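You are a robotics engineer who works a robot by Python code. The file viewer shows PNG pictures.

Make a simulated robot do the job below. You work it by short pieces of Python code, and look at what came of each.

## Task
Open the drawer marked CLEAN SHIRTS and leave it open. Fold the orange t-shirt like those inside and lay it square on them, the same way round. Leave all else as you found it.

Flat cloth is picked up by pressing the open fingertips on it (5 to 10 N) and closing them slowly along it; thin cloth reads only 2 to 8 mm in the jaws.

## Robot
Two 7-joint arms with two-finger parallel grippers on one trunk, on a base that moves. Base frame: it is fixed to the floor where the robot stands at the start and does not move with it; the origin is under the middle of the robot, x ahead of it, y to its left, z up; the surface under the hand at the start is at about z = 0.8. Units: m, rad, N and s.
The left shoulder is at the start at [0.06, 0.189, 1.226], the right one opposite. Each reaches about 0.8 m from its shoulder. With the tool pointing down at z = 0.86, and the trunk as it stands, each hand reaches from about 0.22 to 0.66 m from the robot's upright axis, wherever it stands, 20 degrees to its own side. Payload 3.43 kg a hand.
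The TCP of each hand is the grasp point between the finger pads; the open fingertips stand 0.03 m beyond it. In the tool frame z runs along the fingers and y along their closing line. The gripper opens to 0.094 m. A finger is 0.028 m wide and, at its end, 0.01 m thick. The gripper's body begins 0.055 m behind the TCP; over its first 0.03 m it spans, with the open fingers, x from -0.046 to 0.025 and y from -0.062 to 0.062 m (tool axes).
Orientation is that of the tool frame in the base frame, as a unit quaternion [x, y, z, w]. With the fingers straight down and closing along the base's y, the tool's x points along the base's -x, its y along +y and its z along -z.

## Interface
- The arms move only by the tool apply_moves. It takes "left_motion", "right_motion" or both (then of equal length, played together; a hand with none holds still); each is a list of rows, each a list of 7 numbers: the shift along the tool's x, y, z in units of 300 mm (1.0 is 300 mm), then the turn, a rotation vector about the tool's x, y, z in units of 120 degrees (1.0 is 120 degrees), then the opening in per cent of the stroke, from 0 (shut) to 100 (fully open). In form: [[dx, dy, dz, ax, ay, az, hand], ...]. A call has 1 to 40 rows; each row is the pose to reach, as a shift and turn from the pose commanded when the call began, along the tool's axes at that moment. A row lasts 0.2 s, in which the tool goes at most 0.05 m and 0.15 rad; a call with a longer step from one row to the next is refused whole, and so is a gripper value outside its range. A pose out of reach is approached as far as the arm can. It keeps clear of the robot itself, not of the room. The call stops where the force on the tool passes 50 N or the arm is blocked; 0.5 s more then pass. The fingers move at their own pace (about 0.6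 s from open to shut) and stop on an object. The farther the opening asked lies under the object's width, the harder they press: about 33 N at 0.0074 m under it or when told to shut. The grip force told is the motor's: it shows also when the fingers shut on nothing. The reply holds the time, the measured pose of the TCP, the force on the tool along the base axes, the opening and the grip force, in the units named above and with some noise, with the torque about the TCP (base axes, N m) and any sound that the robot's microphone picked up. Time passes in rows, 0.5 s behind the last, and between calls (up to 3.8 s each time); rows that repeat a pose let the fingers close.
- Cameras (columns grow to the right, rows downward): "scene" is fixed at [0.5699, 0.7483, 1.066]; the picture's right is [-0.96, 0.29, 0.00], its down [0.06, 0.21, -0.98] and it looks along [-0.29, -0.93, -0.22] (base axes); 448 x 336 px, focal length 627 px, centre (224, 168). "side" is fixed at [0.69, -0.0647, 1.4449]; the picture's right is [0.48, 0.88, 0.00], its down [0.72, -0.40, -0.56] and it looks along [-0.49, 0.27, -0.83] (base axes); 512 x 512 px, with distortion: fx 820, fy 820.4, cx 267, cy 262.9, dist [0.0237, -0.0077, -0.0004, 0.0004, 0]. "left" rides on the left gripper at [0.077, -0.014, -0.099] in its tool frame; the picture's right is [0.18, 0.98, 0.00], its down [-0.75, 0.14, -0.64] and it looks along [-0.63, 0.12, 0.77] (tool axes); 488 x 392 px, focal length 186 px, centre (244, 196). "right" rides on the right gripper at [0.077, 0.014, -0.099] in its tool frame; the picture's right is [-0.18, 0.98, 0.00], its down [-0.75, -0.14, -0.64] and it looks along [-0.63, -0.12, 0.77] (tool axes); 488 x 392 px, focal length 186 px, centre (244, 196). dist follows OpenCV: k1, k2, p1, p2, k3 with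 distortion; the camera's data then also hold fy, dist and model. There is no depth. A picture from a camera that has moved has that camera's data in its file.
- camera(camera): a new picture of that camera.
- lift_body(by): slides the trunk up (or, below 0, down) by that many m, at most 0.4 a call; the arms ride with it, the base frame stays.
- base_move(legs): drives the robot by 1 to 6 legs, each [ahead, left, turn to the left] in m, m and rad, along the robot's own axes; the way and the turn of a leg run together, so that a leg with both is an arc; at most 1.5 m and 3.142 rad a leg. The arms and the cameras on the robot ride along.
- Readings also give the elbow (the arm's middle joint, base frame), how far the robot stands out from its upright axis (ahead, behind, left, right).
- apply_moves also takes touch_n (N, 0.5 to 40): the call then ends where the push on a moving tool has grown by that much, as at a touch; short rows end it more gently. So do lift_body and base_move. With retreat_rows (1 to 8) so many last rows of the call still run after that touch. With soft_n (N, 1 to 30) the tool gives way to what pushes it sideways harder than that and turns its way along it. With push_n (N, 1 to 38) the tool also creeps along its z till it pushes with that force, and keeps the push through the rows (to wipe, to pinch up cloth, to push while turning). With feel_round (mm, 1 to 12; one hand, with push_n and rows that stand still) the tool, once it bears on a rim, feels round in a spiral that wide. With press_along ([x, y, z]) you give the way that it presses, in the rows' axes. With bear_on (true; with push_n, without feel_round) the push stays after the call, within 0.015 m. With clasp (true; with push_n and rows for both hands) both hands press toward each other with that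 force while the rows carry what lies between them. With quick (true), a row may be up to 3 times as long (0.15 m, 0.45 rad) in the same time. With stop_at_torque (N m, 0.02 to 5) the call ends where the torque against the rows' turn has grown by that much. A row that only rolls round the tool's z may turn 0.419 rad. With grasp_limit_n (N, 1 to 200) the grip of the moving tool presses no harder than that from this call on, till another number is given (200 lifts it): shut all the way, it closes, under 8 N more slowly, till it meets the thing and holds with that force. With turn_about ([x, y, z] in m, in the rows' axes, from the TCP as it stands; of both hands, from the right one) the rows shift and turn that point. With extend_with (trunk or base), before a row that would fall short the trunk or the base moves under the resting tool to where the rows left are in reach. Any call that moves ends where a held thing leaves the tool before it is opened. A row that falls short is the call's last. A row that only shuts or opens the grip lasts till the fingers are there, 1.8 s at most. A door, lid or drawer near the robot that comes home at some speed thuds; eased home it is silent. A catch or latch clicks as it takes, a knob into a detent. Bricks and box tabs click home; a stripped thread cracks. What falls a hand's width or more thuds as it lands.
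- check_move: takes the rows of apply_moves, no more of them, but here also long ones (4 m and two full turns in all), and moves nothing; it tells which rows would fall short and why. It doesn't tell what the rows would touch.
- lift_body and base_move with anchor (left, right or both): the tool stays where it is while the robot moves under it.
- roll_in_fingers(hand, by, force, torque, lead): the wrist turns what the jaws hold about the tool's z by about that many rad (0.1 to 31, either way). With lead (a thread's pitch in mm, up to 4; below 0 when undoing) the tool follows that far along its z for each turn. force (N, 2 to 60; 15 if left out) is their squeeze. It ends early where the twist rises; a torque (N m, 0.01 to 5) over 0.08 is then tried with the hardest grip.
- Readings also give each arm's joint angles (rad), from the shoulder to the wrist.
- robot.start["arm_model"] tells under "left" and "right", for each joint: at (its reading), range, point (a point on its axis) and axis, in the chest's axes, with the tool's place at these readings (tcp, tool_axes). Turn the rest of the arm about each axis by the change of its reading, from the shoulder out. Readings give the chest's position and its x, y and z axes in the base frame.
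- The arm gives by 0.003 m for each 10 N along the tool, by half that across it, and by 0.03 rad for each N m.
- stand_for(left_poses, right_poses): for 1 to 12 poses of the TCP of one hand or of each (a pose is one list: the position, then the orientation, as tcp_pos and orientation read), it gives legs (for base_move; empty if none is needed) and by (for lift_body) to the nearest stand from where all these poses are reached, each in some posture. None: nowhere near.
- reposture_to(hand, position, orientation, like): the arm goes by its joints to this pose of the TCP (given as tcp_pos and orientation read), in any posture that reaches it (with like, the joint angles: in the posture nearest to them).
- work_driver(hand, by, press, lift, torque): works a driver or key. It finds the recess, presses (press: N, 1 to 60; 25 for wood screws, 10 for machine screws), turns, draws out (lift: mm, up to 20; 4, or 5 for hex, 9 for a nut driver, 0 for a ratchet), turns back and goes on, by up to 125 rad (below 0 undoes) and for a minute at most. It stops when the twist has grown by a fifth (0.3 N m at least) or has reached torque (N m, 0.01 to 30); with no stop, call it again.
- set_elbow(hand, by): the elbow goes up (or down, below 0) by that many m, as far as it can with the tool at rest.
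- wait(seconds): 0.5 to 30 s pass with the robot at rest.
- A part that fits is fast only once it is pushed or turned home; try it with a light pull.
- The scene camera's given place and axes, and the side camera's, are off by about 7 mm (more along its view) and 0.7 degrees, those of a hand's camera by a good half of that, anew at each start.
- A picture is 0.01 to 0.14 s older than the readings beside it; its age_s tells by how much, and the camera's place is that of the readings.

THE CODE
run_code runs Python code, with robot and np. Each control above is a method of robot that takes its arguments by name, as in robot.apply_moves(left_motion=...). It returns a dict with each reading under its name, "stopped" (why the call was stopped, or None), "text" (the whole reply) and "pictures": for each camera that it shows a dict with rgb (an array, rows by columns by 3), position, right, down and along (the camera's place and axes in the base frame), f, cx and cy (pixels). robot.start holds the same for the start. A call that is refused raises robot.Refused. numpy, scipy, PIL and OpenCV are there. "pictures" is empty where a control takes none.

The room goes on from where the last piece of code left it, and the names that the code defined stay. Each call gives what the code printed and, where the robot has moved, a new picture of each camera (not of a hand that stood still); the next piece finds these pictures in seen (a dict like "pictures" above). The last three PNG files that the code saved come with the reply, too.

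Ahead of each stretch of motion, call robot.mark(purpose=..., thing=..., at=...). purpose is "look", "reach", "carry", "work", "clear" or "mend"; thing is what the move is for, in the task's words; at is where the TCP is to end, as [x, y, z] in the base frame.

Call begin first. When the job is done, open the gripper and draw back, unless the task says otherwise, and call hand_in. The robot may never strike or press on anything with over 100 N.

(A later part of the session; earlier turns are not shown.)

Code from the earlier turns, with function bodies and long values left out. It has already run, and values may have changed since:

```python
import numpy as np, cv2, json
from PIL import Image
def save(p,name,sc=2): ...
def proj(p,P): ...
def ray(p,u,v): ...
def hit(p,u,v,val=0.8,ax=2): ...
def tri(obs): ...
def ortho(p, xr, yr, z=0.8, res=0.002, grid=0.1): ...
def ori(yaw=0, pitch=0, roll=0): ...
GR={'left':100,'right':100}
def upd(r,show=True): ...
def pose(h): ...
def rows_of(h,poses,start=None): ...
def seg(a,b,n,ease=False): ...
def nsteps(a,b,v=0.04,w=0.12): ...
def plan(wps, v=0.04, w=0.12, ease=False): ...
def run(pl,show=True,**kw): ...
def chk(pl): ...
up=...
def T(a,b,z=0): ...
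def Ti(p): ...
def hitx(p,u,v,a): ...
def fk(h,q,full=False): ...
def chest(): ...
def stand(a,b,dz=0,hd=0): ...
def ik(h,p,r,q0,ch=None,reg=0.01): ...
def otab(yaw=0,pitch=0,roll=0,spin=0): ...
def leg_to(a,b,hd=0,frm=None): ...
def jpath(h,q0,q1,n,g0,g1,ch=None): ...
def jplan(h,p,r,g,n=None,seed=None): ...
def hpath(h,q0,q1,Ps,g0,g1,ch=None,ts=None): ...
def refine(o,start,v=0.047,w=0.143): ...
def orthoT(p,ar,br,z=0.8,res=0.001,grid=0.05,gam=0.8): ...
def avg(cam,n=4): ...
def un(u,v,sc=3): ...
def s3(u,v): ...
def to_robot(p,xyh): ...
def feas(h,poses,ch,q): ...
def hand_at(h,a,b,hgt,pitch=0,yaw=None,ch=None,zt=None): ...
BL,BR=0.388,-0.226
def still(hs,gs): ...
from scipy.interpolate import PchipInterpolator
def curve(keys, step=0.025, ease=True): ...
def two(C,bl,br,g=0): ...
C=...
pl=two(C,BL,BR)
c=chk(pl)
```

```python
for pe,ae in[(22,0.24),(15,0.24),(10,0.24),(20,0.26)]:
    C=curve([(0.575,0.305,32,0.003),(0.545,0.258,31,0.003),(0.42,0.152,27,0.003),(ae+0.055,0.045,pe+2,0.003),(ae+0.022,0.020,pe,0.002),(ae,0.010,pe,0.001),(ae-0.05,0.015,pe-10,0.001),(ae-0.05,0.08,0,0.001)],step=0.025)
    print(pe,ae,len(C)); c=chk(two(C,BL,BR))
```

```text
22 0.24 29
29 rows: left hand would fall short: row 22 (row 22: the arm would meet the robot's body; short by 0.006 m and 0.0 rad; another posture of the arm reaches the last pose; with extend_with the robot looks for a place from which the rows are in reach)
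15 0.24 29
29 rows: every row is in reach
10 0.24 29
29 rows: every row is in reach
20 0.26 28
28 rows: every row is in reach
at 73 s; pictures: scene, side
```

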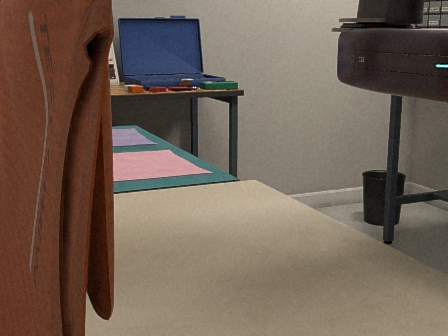

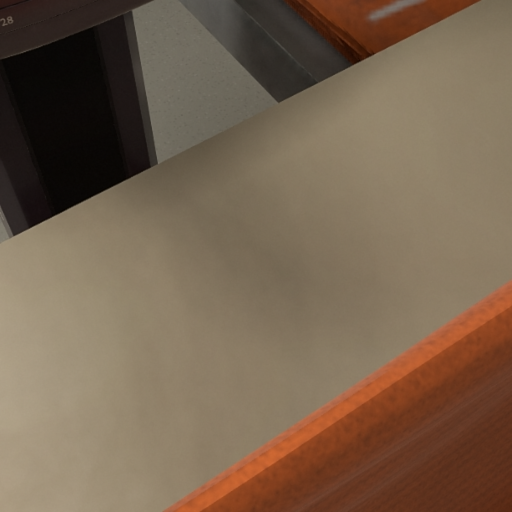

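```python
pe,ae=19,0.245
C=curve([(0.575,0.305,32,0.003),(0.545,0.258,31,0.003),(0.42,0.152,27,0.003),(ae+0.055,0.047,pe+2,0.003),(ae+0.022,0.021,pe,0.002),(ae,0.011,pe,0.001)],step=0.02)
pl=two(C,BL,BR);c=chk(pl)
if 'short' not in c['text']:
    robot.mark(purpose='work',thing='orange t-shirt, fold the near side under',at=list(pl['left'][-1][0]))
    r=run(pl)
```

```text
28 rows: every row is in reach
stopped None; clock 79.2; 
left [0.1982, 0.4061, 0.8424] [0.66, 0.732, 0.165, 0.024] F [1.6, -0.3, 1.4] w 0.004 g 32.8 q [0.567, 0.061, 1.449, 1.862, 0.012, -0.565, -2.147]
right [0.2586, -0.1977, 0.8418] [0.73, -0.663, 0.161, -0.045] F [0.4, 0.0, 0.6] w 0.0053 g 5.6 q [0.586, 0.452, 1.044, 2.098, -0.01, -0.789, -2.145]
base [-0.0077, 0.0853, 0.102] trunk [-0.746, 0.244] out [0.33, 0.26, 0.38, 0.39]
  > left joints allow a turn about the tool's z of: [0.698, -5.061]
  > right joints allow a turn about the tool's z of: [5.061, -0.698]
  > stops so far: 1, the hardest at 50 N
at 79 s; pictures: scene, right, left, side
```

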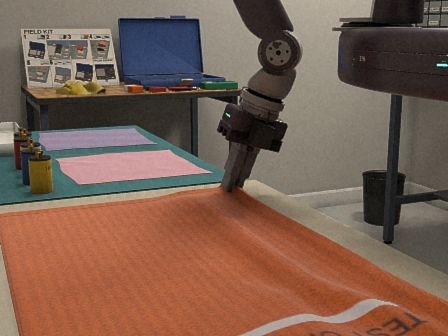

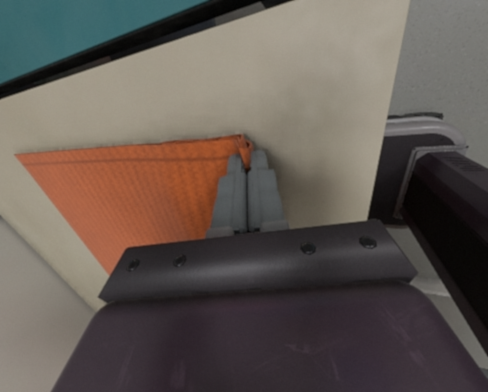

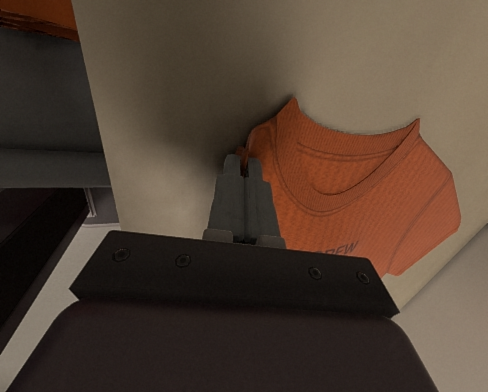

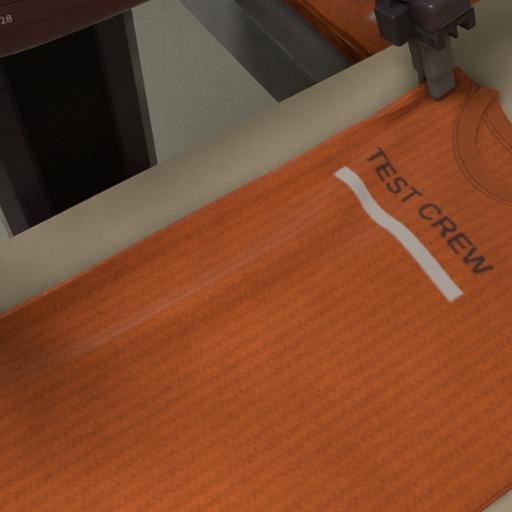

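```python
V={k:avg(k,3) for k in('left','right','side','scene')}
ims=[orthoT(V[k],(0.1,0.85),(-0.33,0.55),0.806,res=0.0012) for k in('left','right','side','scene')]
Image.fromarray(np.vstack([np.hstack(ims[:2]),np.hstack(ims[2:])])).save('a.png')
up(V['scene'],'b.png',3,False)
```

```text
at 79 s; pictures: a.png, b.png
```

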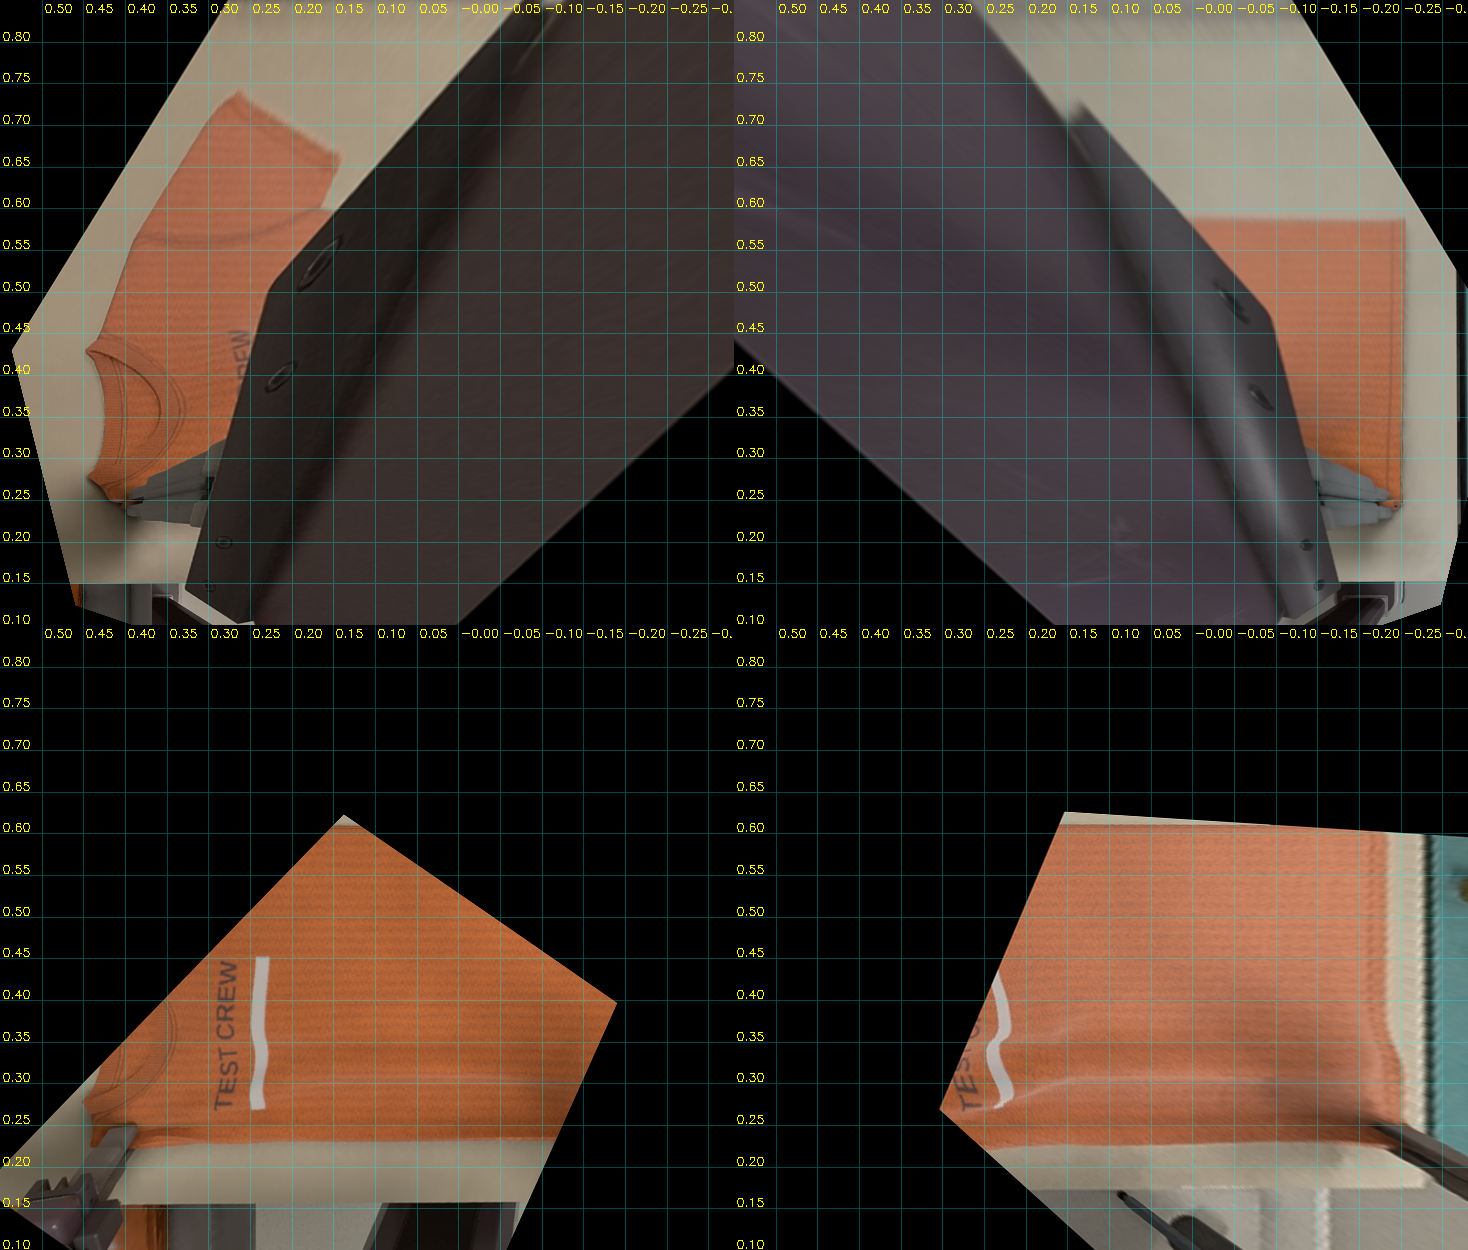

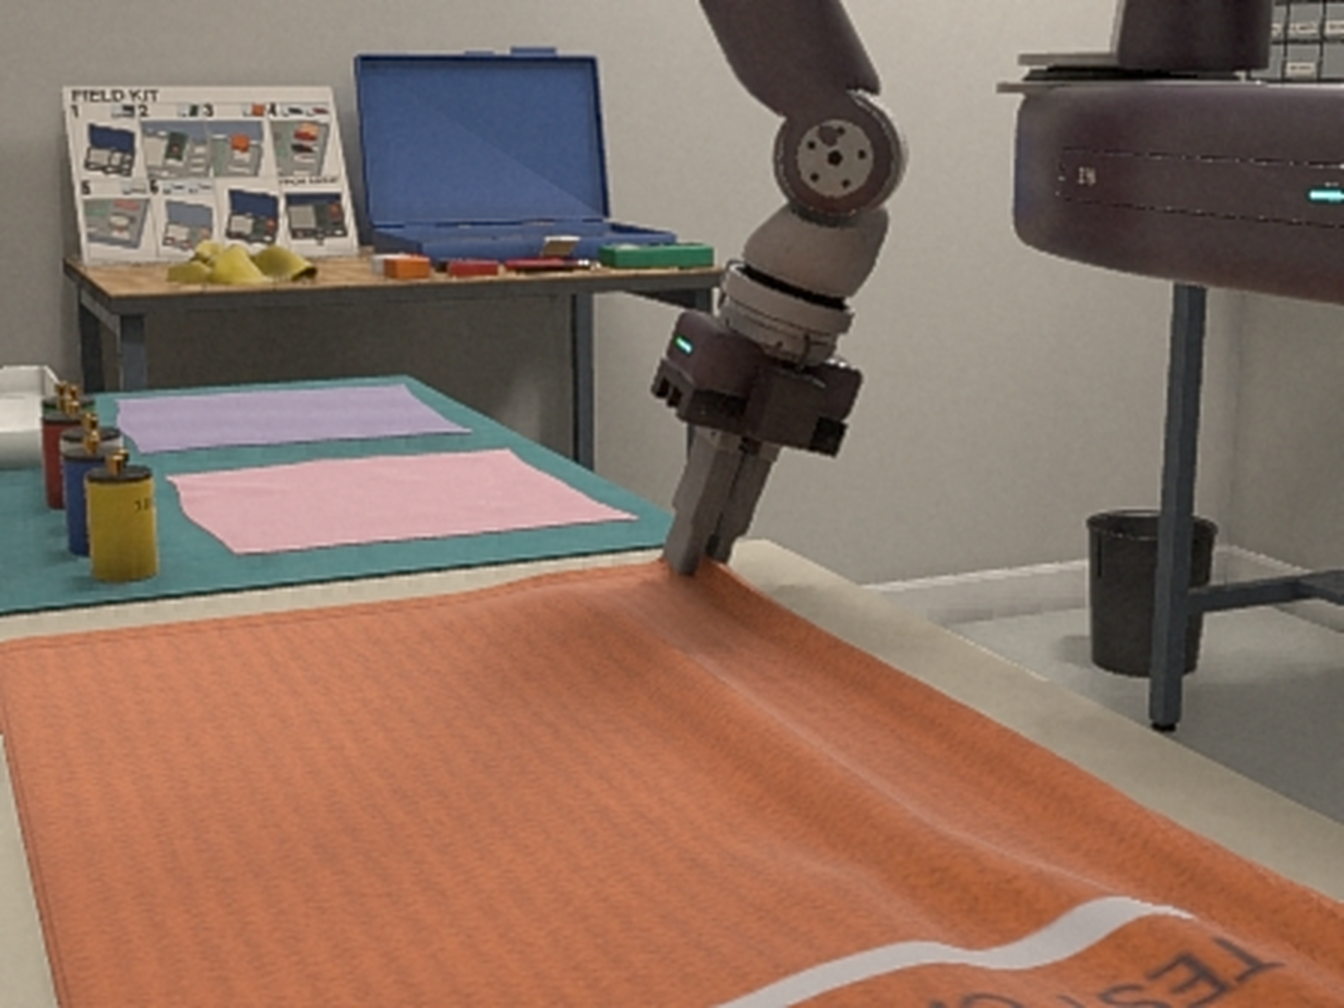

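```python
def crop(p,box,sc,name,gam=0.7):
    m=(255*(p['rgb']/255.)**gam).astype(np.uint8); im=Image.fromarray(m).crop(box); im.resize((im.width*sc,im.height*sc),Image.LANCZOS).save(name)
V={k:avg(k,8) for k in('left','right','side','scene')}
crop(V['right'],(90,115,290,215),7,'a.png');crop(V['left'],(210,80,350,200),8,'b.png');crop(V['side'],(0,50,512,450),3,'c.png',1.3)
```

```text
at 79 s; pictures: a.png, b.png, c.png
```

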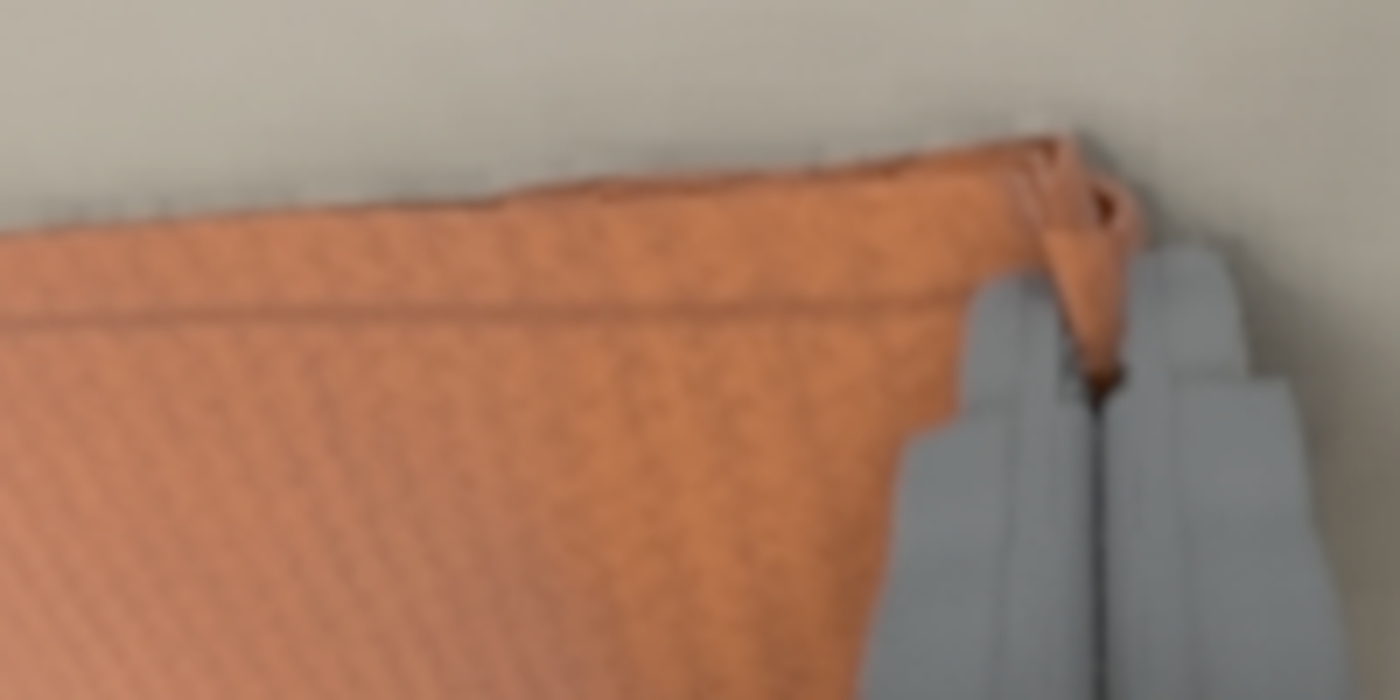

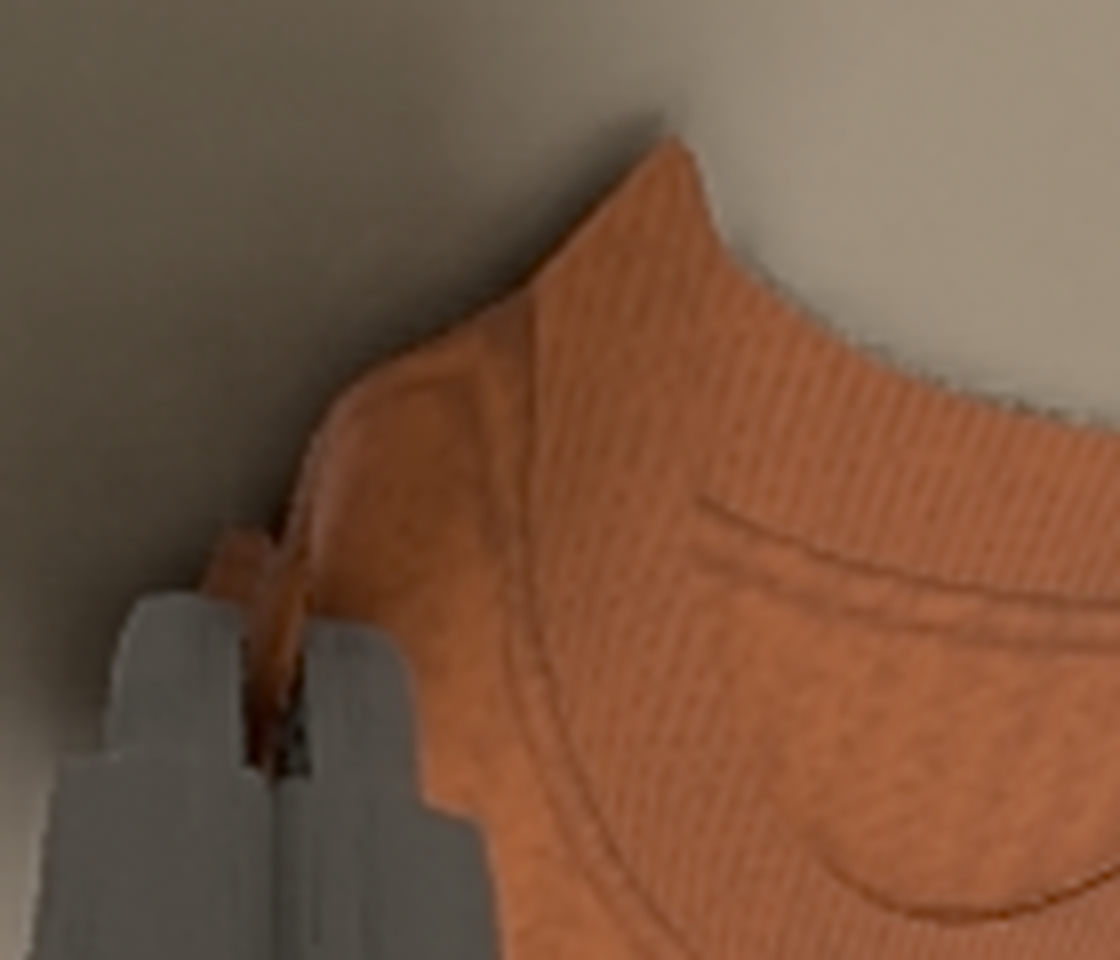

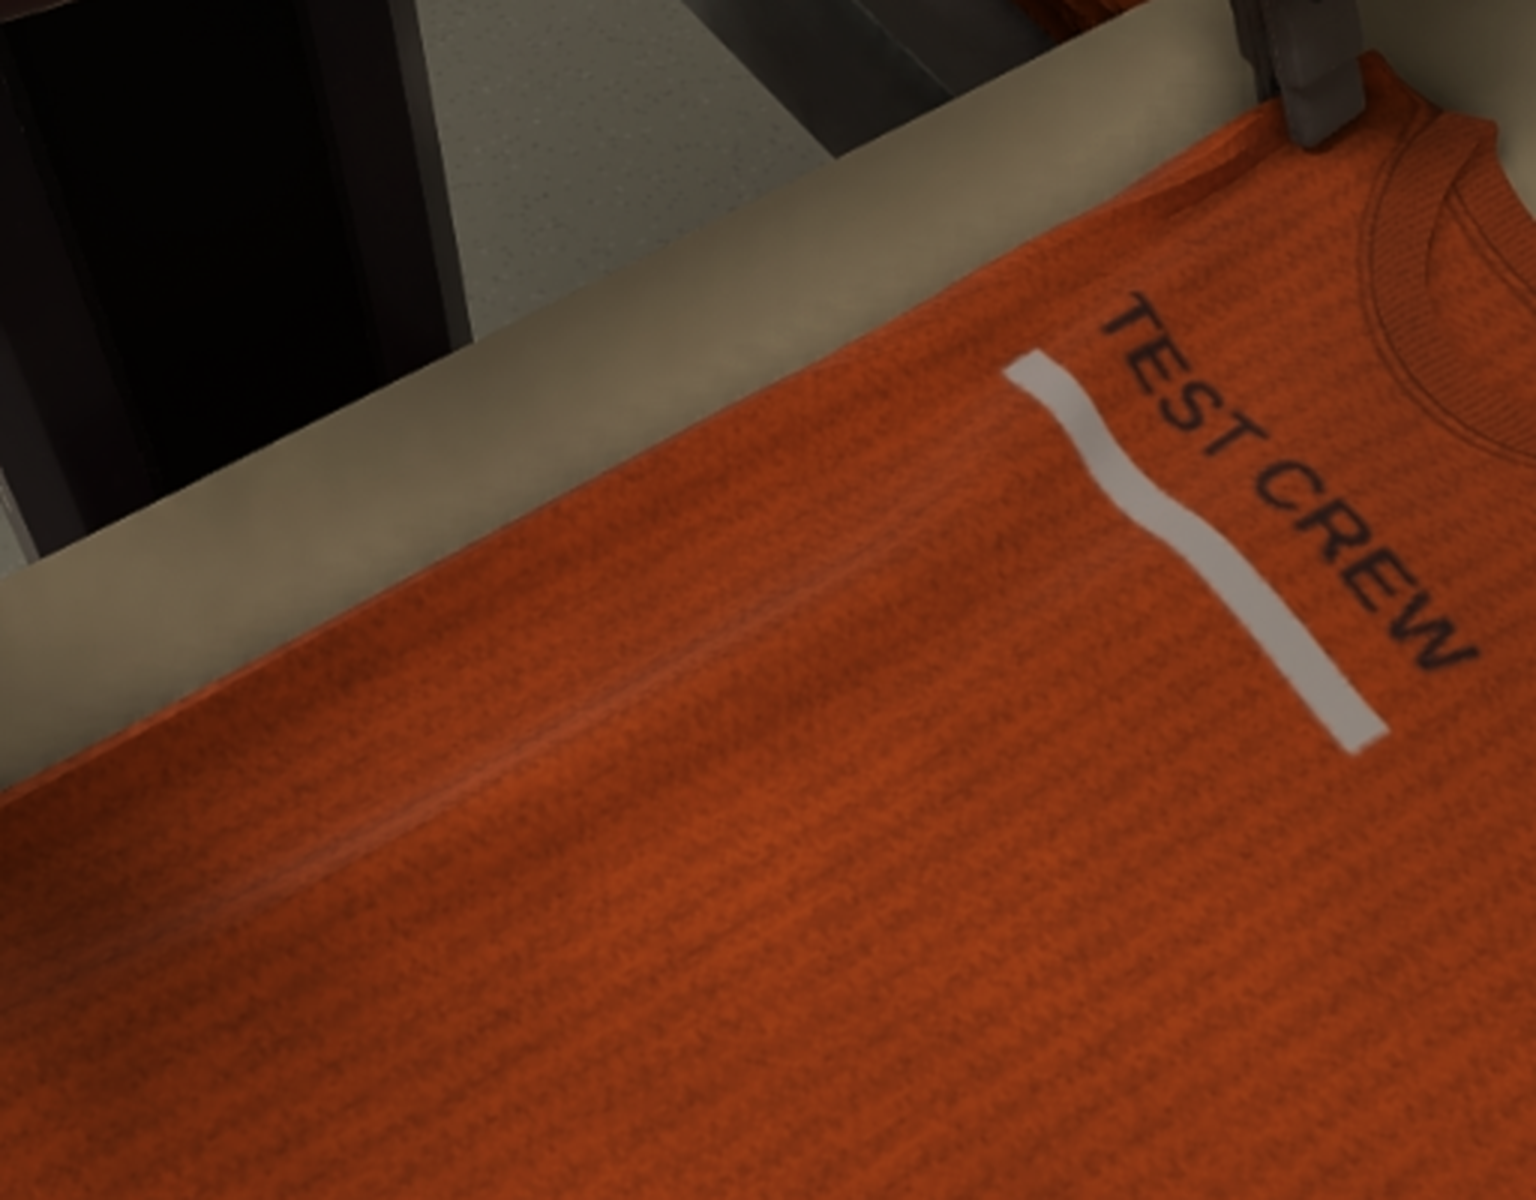

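```python
C=curve([(0.245,0.011,19,0.001),(0.228,0.010,15,0.002),(0.208,0.009,11,0.003)],step=0.01)
pl=two(C,BL,BR);c=chk(pl)
if 'short' not in c['text']:
    robot.mark(purpose='work',thing='orange t-shirt, fold the near side under',at=list(pl['left'][-1][0]))
    r=run(pl)
    V={k:avg(k,4) for k in('left','right','side','scene')}
    ims=[orthoT(V[k],(0.1,0.85),(-0.33,0.55),0.806,res=0.0012) for k in('left','right','side','scene')]
    Image.fromarray(np.vstack([np.hstack(ims[:2]),np.hstack(ims[2:])])).save('a.png')
    up(V['scene'],'b.png',3,False)
```

```text
5 rows: every row is in reach
stopped None; clock 80.7; 
left [0.1643, 0.4059, 0.8418] [0.668, 0.738, 0.097, 0.005] F [1.4, -0.8, 1.3] w 0.004 g 32.5 q [0.689, 0.073, 1.395, 1.906, -0.003, -0.426, -2.257]
right [0.2246, -0.2039, 0.8415] [0.74, -0.666, 0.094, -0.014] F [0.6, 0.5, 0.5] w 0.0053 g 5.4 q [0.696, 0.452, 0.993, 2.14, -0.003, -0.634, -2.271]
base [-0.0077, 0.0853, 0.102] trunk [-0.746, 0.244] out [0.31, 0.26, 0.39, 0.41]
  > left joints allow a turn about the tool's z of: [0.698, -5.236]
  > right joints allow a turn about the tool's z of: [5.236, -0.698]
  > stops so far: 1, the hardest at 50 N
at 81 s; pictures: scene, right, left, side, a.png, b.png
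```

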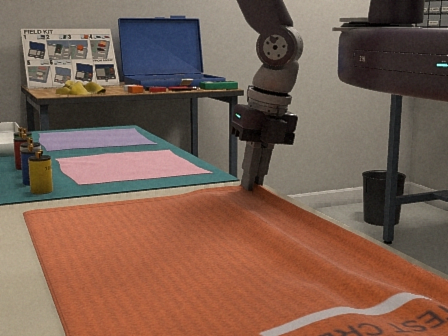

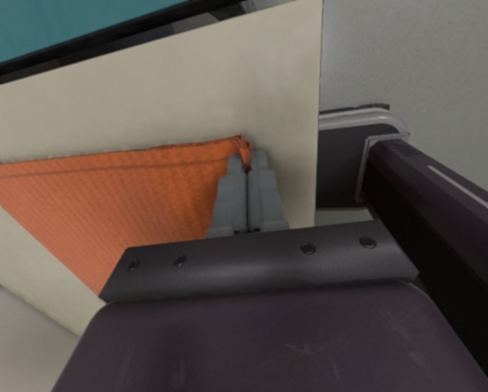

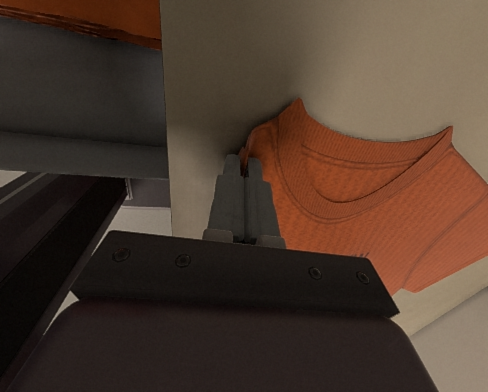

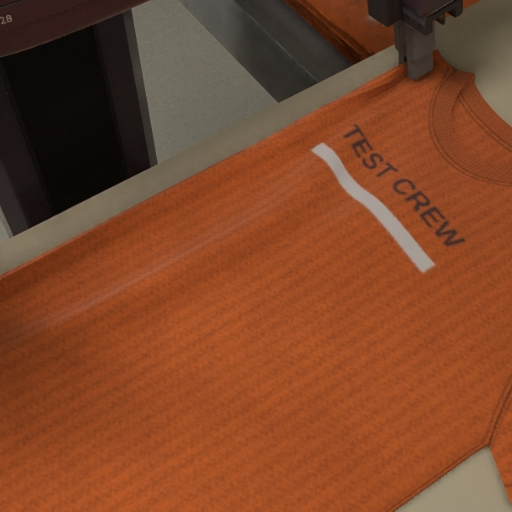

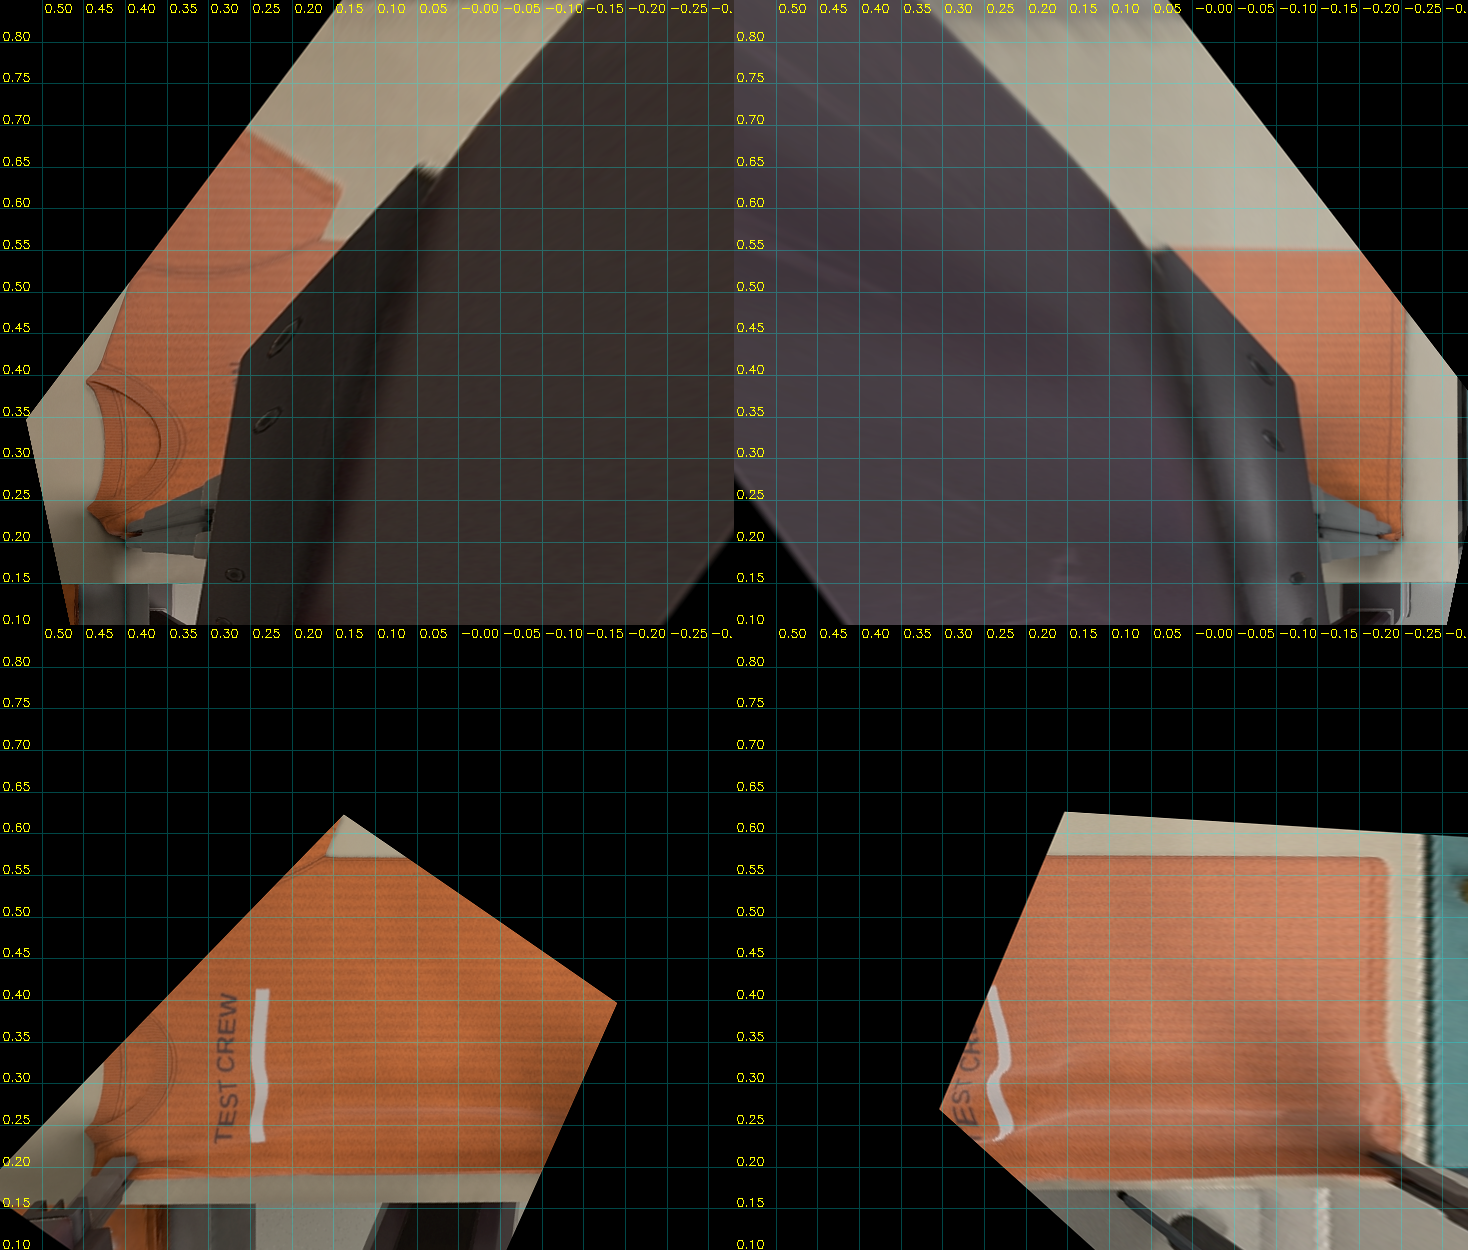

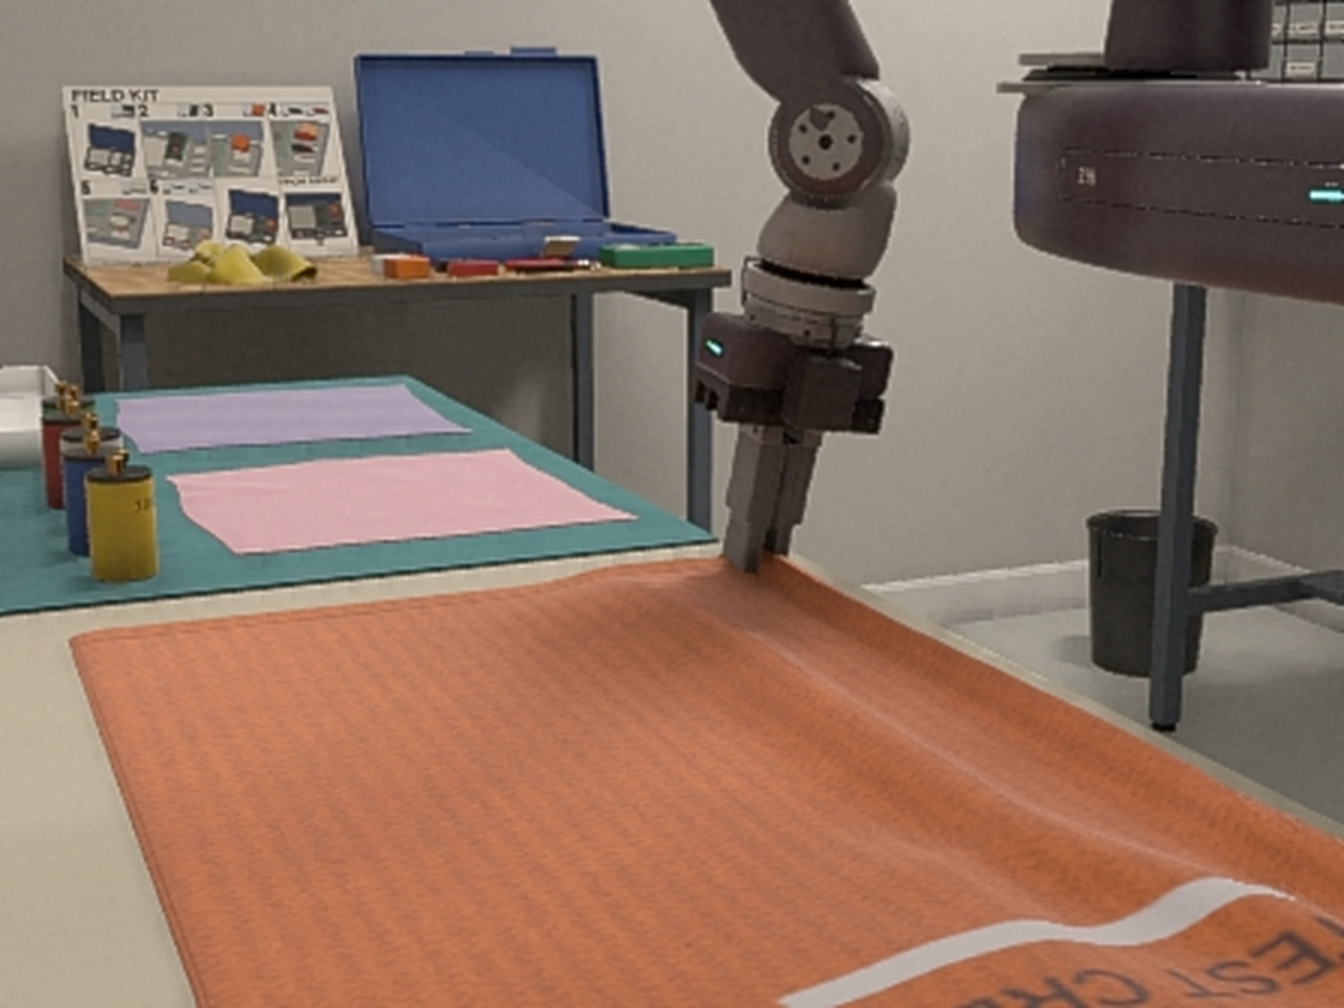

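```python
C=[(0.205,0.010,11,0.003,18),(0.196,0.012,10,0.003,36),(0.19,0.018,8,0.003,45),(0.188,0.036,5,0.002,50)]
C+=list(curve([(0.188,0.036,5,0.002,50),(0.21,0.075,2,0,55),(0.33,0.085,0,0,55),(0.43,0.06,0,0,55),(0.458,0.035,0,0,55)],step=0.04,ease=False))
pl=two(C,BL,BR);c=chk(pl)
if 'short' not in c['text']:
    robot.mark(purpose='reach',thing='orange t-shirt, far fold line',at=list(pl['left'][-1][0]))
    r=run(pl)
    def look4(ar=(0.1,0.85),br=(-0.33,0.55),z=0.805,res=0.0012,name='a.png'):
        V={k:avg(k,4) for k in('left','right','side','scene')}
        ims=[orthoT(V[k],ar,br,z,res=res) for k in('left','right','side','scene')]
        Image.fromarray(np.vstack([np.hstack(ims[:2]),np.hstack(ims[2:])])).save(name); return V
    V=look4()
```

```text
12 rows: every row is in reach
stopped None; clock 85.0; 
left [0.4167, 0.4307, 0.8668] [0.672, 0.741, 0.0, 0.001] F [0.1, -0.6, -0.1] w 0.052 g 0.1 q [0.288, 0.637, 0.744, 1.288, 0.005, 0.469, -1.866]
right [0.4787, -0.1799, 0.868] [0.74, -0.673, 0.001, 0.001] F [-0.4, -0.4, -0.3] w 0.052 g 0.1 q [0.291, 0.822, 0.365, 1.559, -0.009, 0.396, -1.85]
base [-0.0077, 0.0853, 0.102] trunk [-0.746, 0.244] out [0.51, 0.26, 0.41, 0.41]
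  > left joints allow a turn about the tool's z of: [1.047, -4.887]
  > right joints allow a turn about the tool's z of: [4.712, -1.047]
  > stops so far: 1, the hardest at 50 N
at 85 s; pictures: scene, right, left, side, a.png
```

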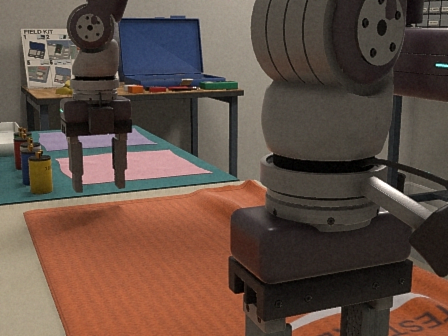

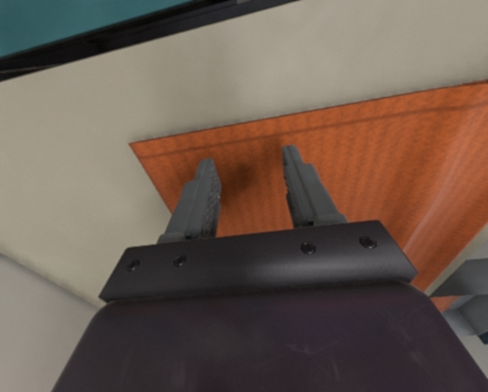

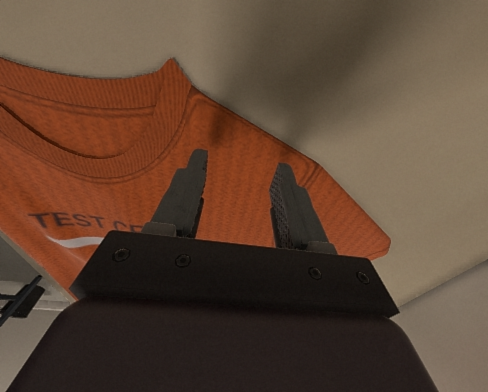

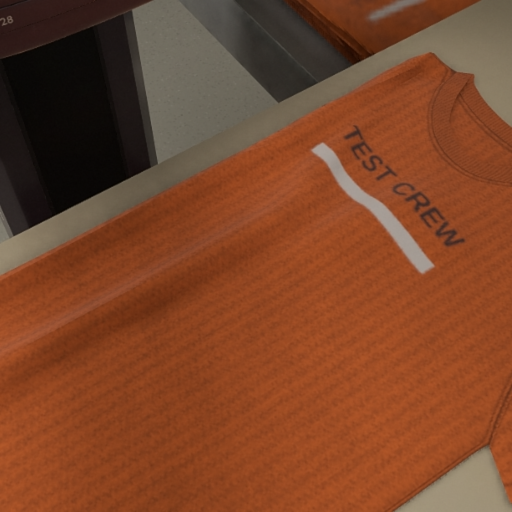

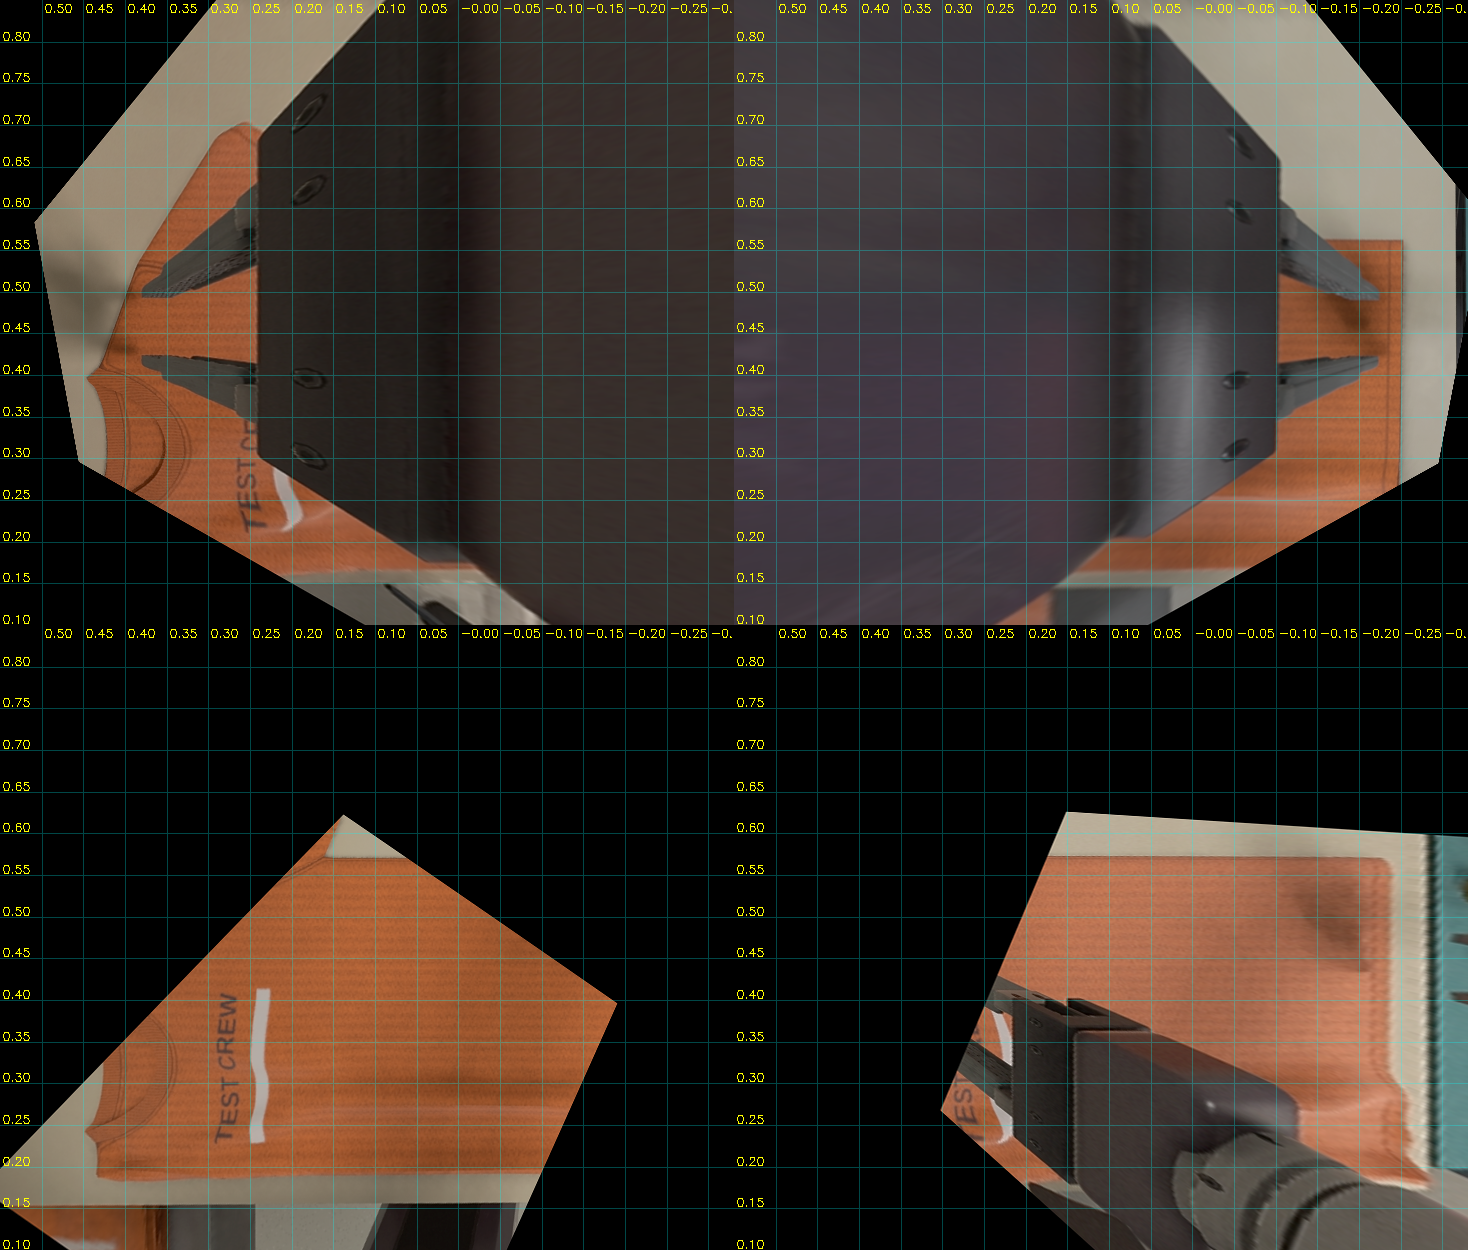

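```python
AF2=0.460; BL2=0.386
pl=plan({'left':[(*hand_at('left',AF2,BL2,0.007),55)],'right':[(*hand_at('right',AF2,BR,0.007),55)]},v=0.012)
r=run(pl,show=False)
robot.mark(purpose='work',thing='orange t-shirt, pinch the far fold line',at=list(T(AF2,BL2,0.834)))
r=upd(robot.apply_moves(**still(('left','right'),[55]*6+[44,33,22,11,0,0]),push_n=7))
GR.update(left=0,right=0)
print(Ti(pose('left')[0]),Ti(pose('right')[0]))
```

```text
stopped None; clock 94.1; 
left [0.4194, 0.4297, 0.8347] [0.672, 0.741, -0.001, 0.001] F [-0.2, -1.9, 6.9] w 0.004 g 32.9 q [0.284, 0.745, 0.74, 1.218, 0.01, 0.44, -1.864]
right [0.4795, -0.1795, 0.8358] [0.743, -0.67, 0.003, 0.001] F [-1.1, 0.0, 7.1] w 0.004 g 12.7 q [0.29, 0.911, 0.377, 1.496, -0.01, 0.353, -1.854]
base [-0.0077, 0.0853, 0.102] trunk [-0.746, 0.244] out [0.51, 0.26, 0.41, 0.41]
  > left joints allow a turn about the tool's z of: [1.047, -4.712]
  > right joints allow a turn about the tool's z of: [4.887, -1.047]
  > stops so far: 1, the hardest at 50 N
[0.46  0.386 0.835] [ 0.459 -0.226  0.836]
at 94 s; pictures: scene, right, left, side
```

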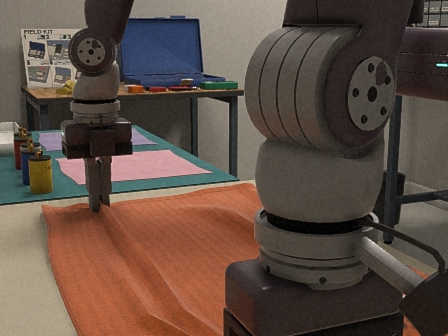

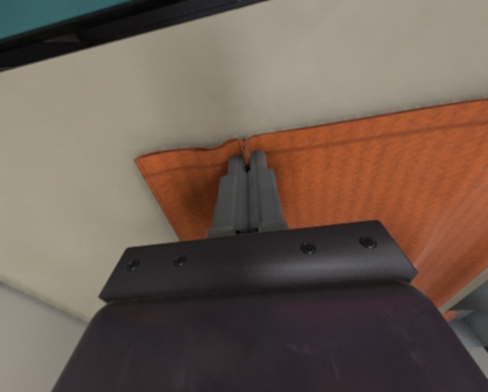

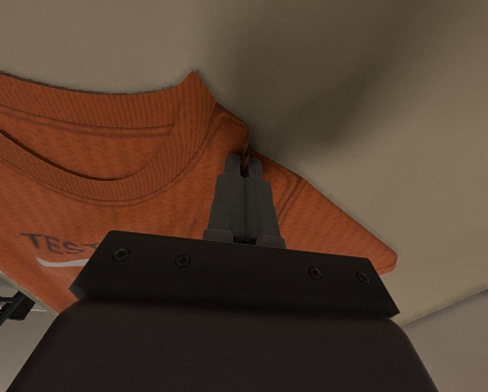

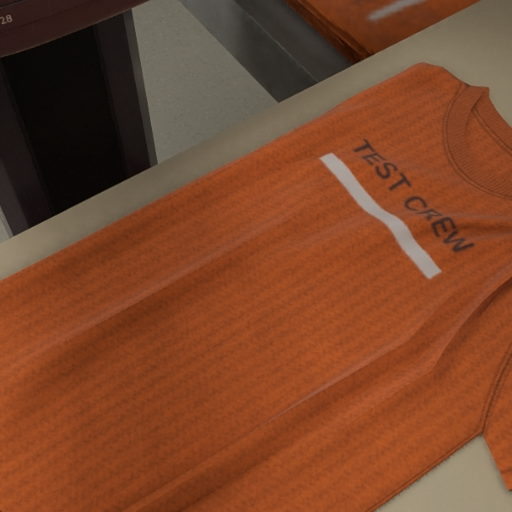

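```python
for top in[(0.215,0.262,0),(0.225,0.258,-5),(0.235,0.255,-5)]:
    C=curve([(0.46,0.002,0,0),(0.446,0.04,0,0.002),(0.41,0.115,-2,0.003),(0.345,0.19,-4,0.003),(0.28,0.235,-4,0.003),(*top,0.003)],step=0.025)
    pl=two(C,BL2,BR);c=chk(pl)
    if 'short' not in c['text']: break
print(top)
if 'short' not in c['text']:
    robot.mark(purpose='work',thing='orange t-shirt, fold the far side under',at=list(pl['left'][-1][0]))
    r=run(pl)
    V={k:avg(k,3) for k in('left','right','side','scene')}
    up(V['scene'],'a.png',3,False);up(V['side'],'b.png',2,False)
```

```text
19 rows: every row is in reach
(0.215, 0.262, 0)
stopped None; clock 99.1; 
left [0.1756, 0.4079, 1.0926] [0.673, 0.74, -0.001, 0.001] F [0.5, -1.3, -0.8] w 0.004 g 33.1 q [0.654, -0.298, 0.351, 2.403, 0.005, 0.688, -2.232]
right [0.2359, -0.2079, 1.0934] [0.74, -0.673, -0.003, -0.004] F [0.1, 0.8, -0.6] w 0.004 g 12.5 q [0.684, -0.295, 0.363, 2.382, 0.012, 0.696, -2.26]
base [-0.0077, 0.0853, 0.102] trunk [-0.746, 0.244] out [0.27, 0.26, 0.41, 0.42]
  > left joints allow a turn about the tool's z of: [0.698, -5.236]
  > right joints allow a turn about the tool's z of: [5.236, -0.698]
  > stops so far: 1, the hardest at 50 N
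at 100 s; pictures: scene, right, left, side, a.png, b.png
```

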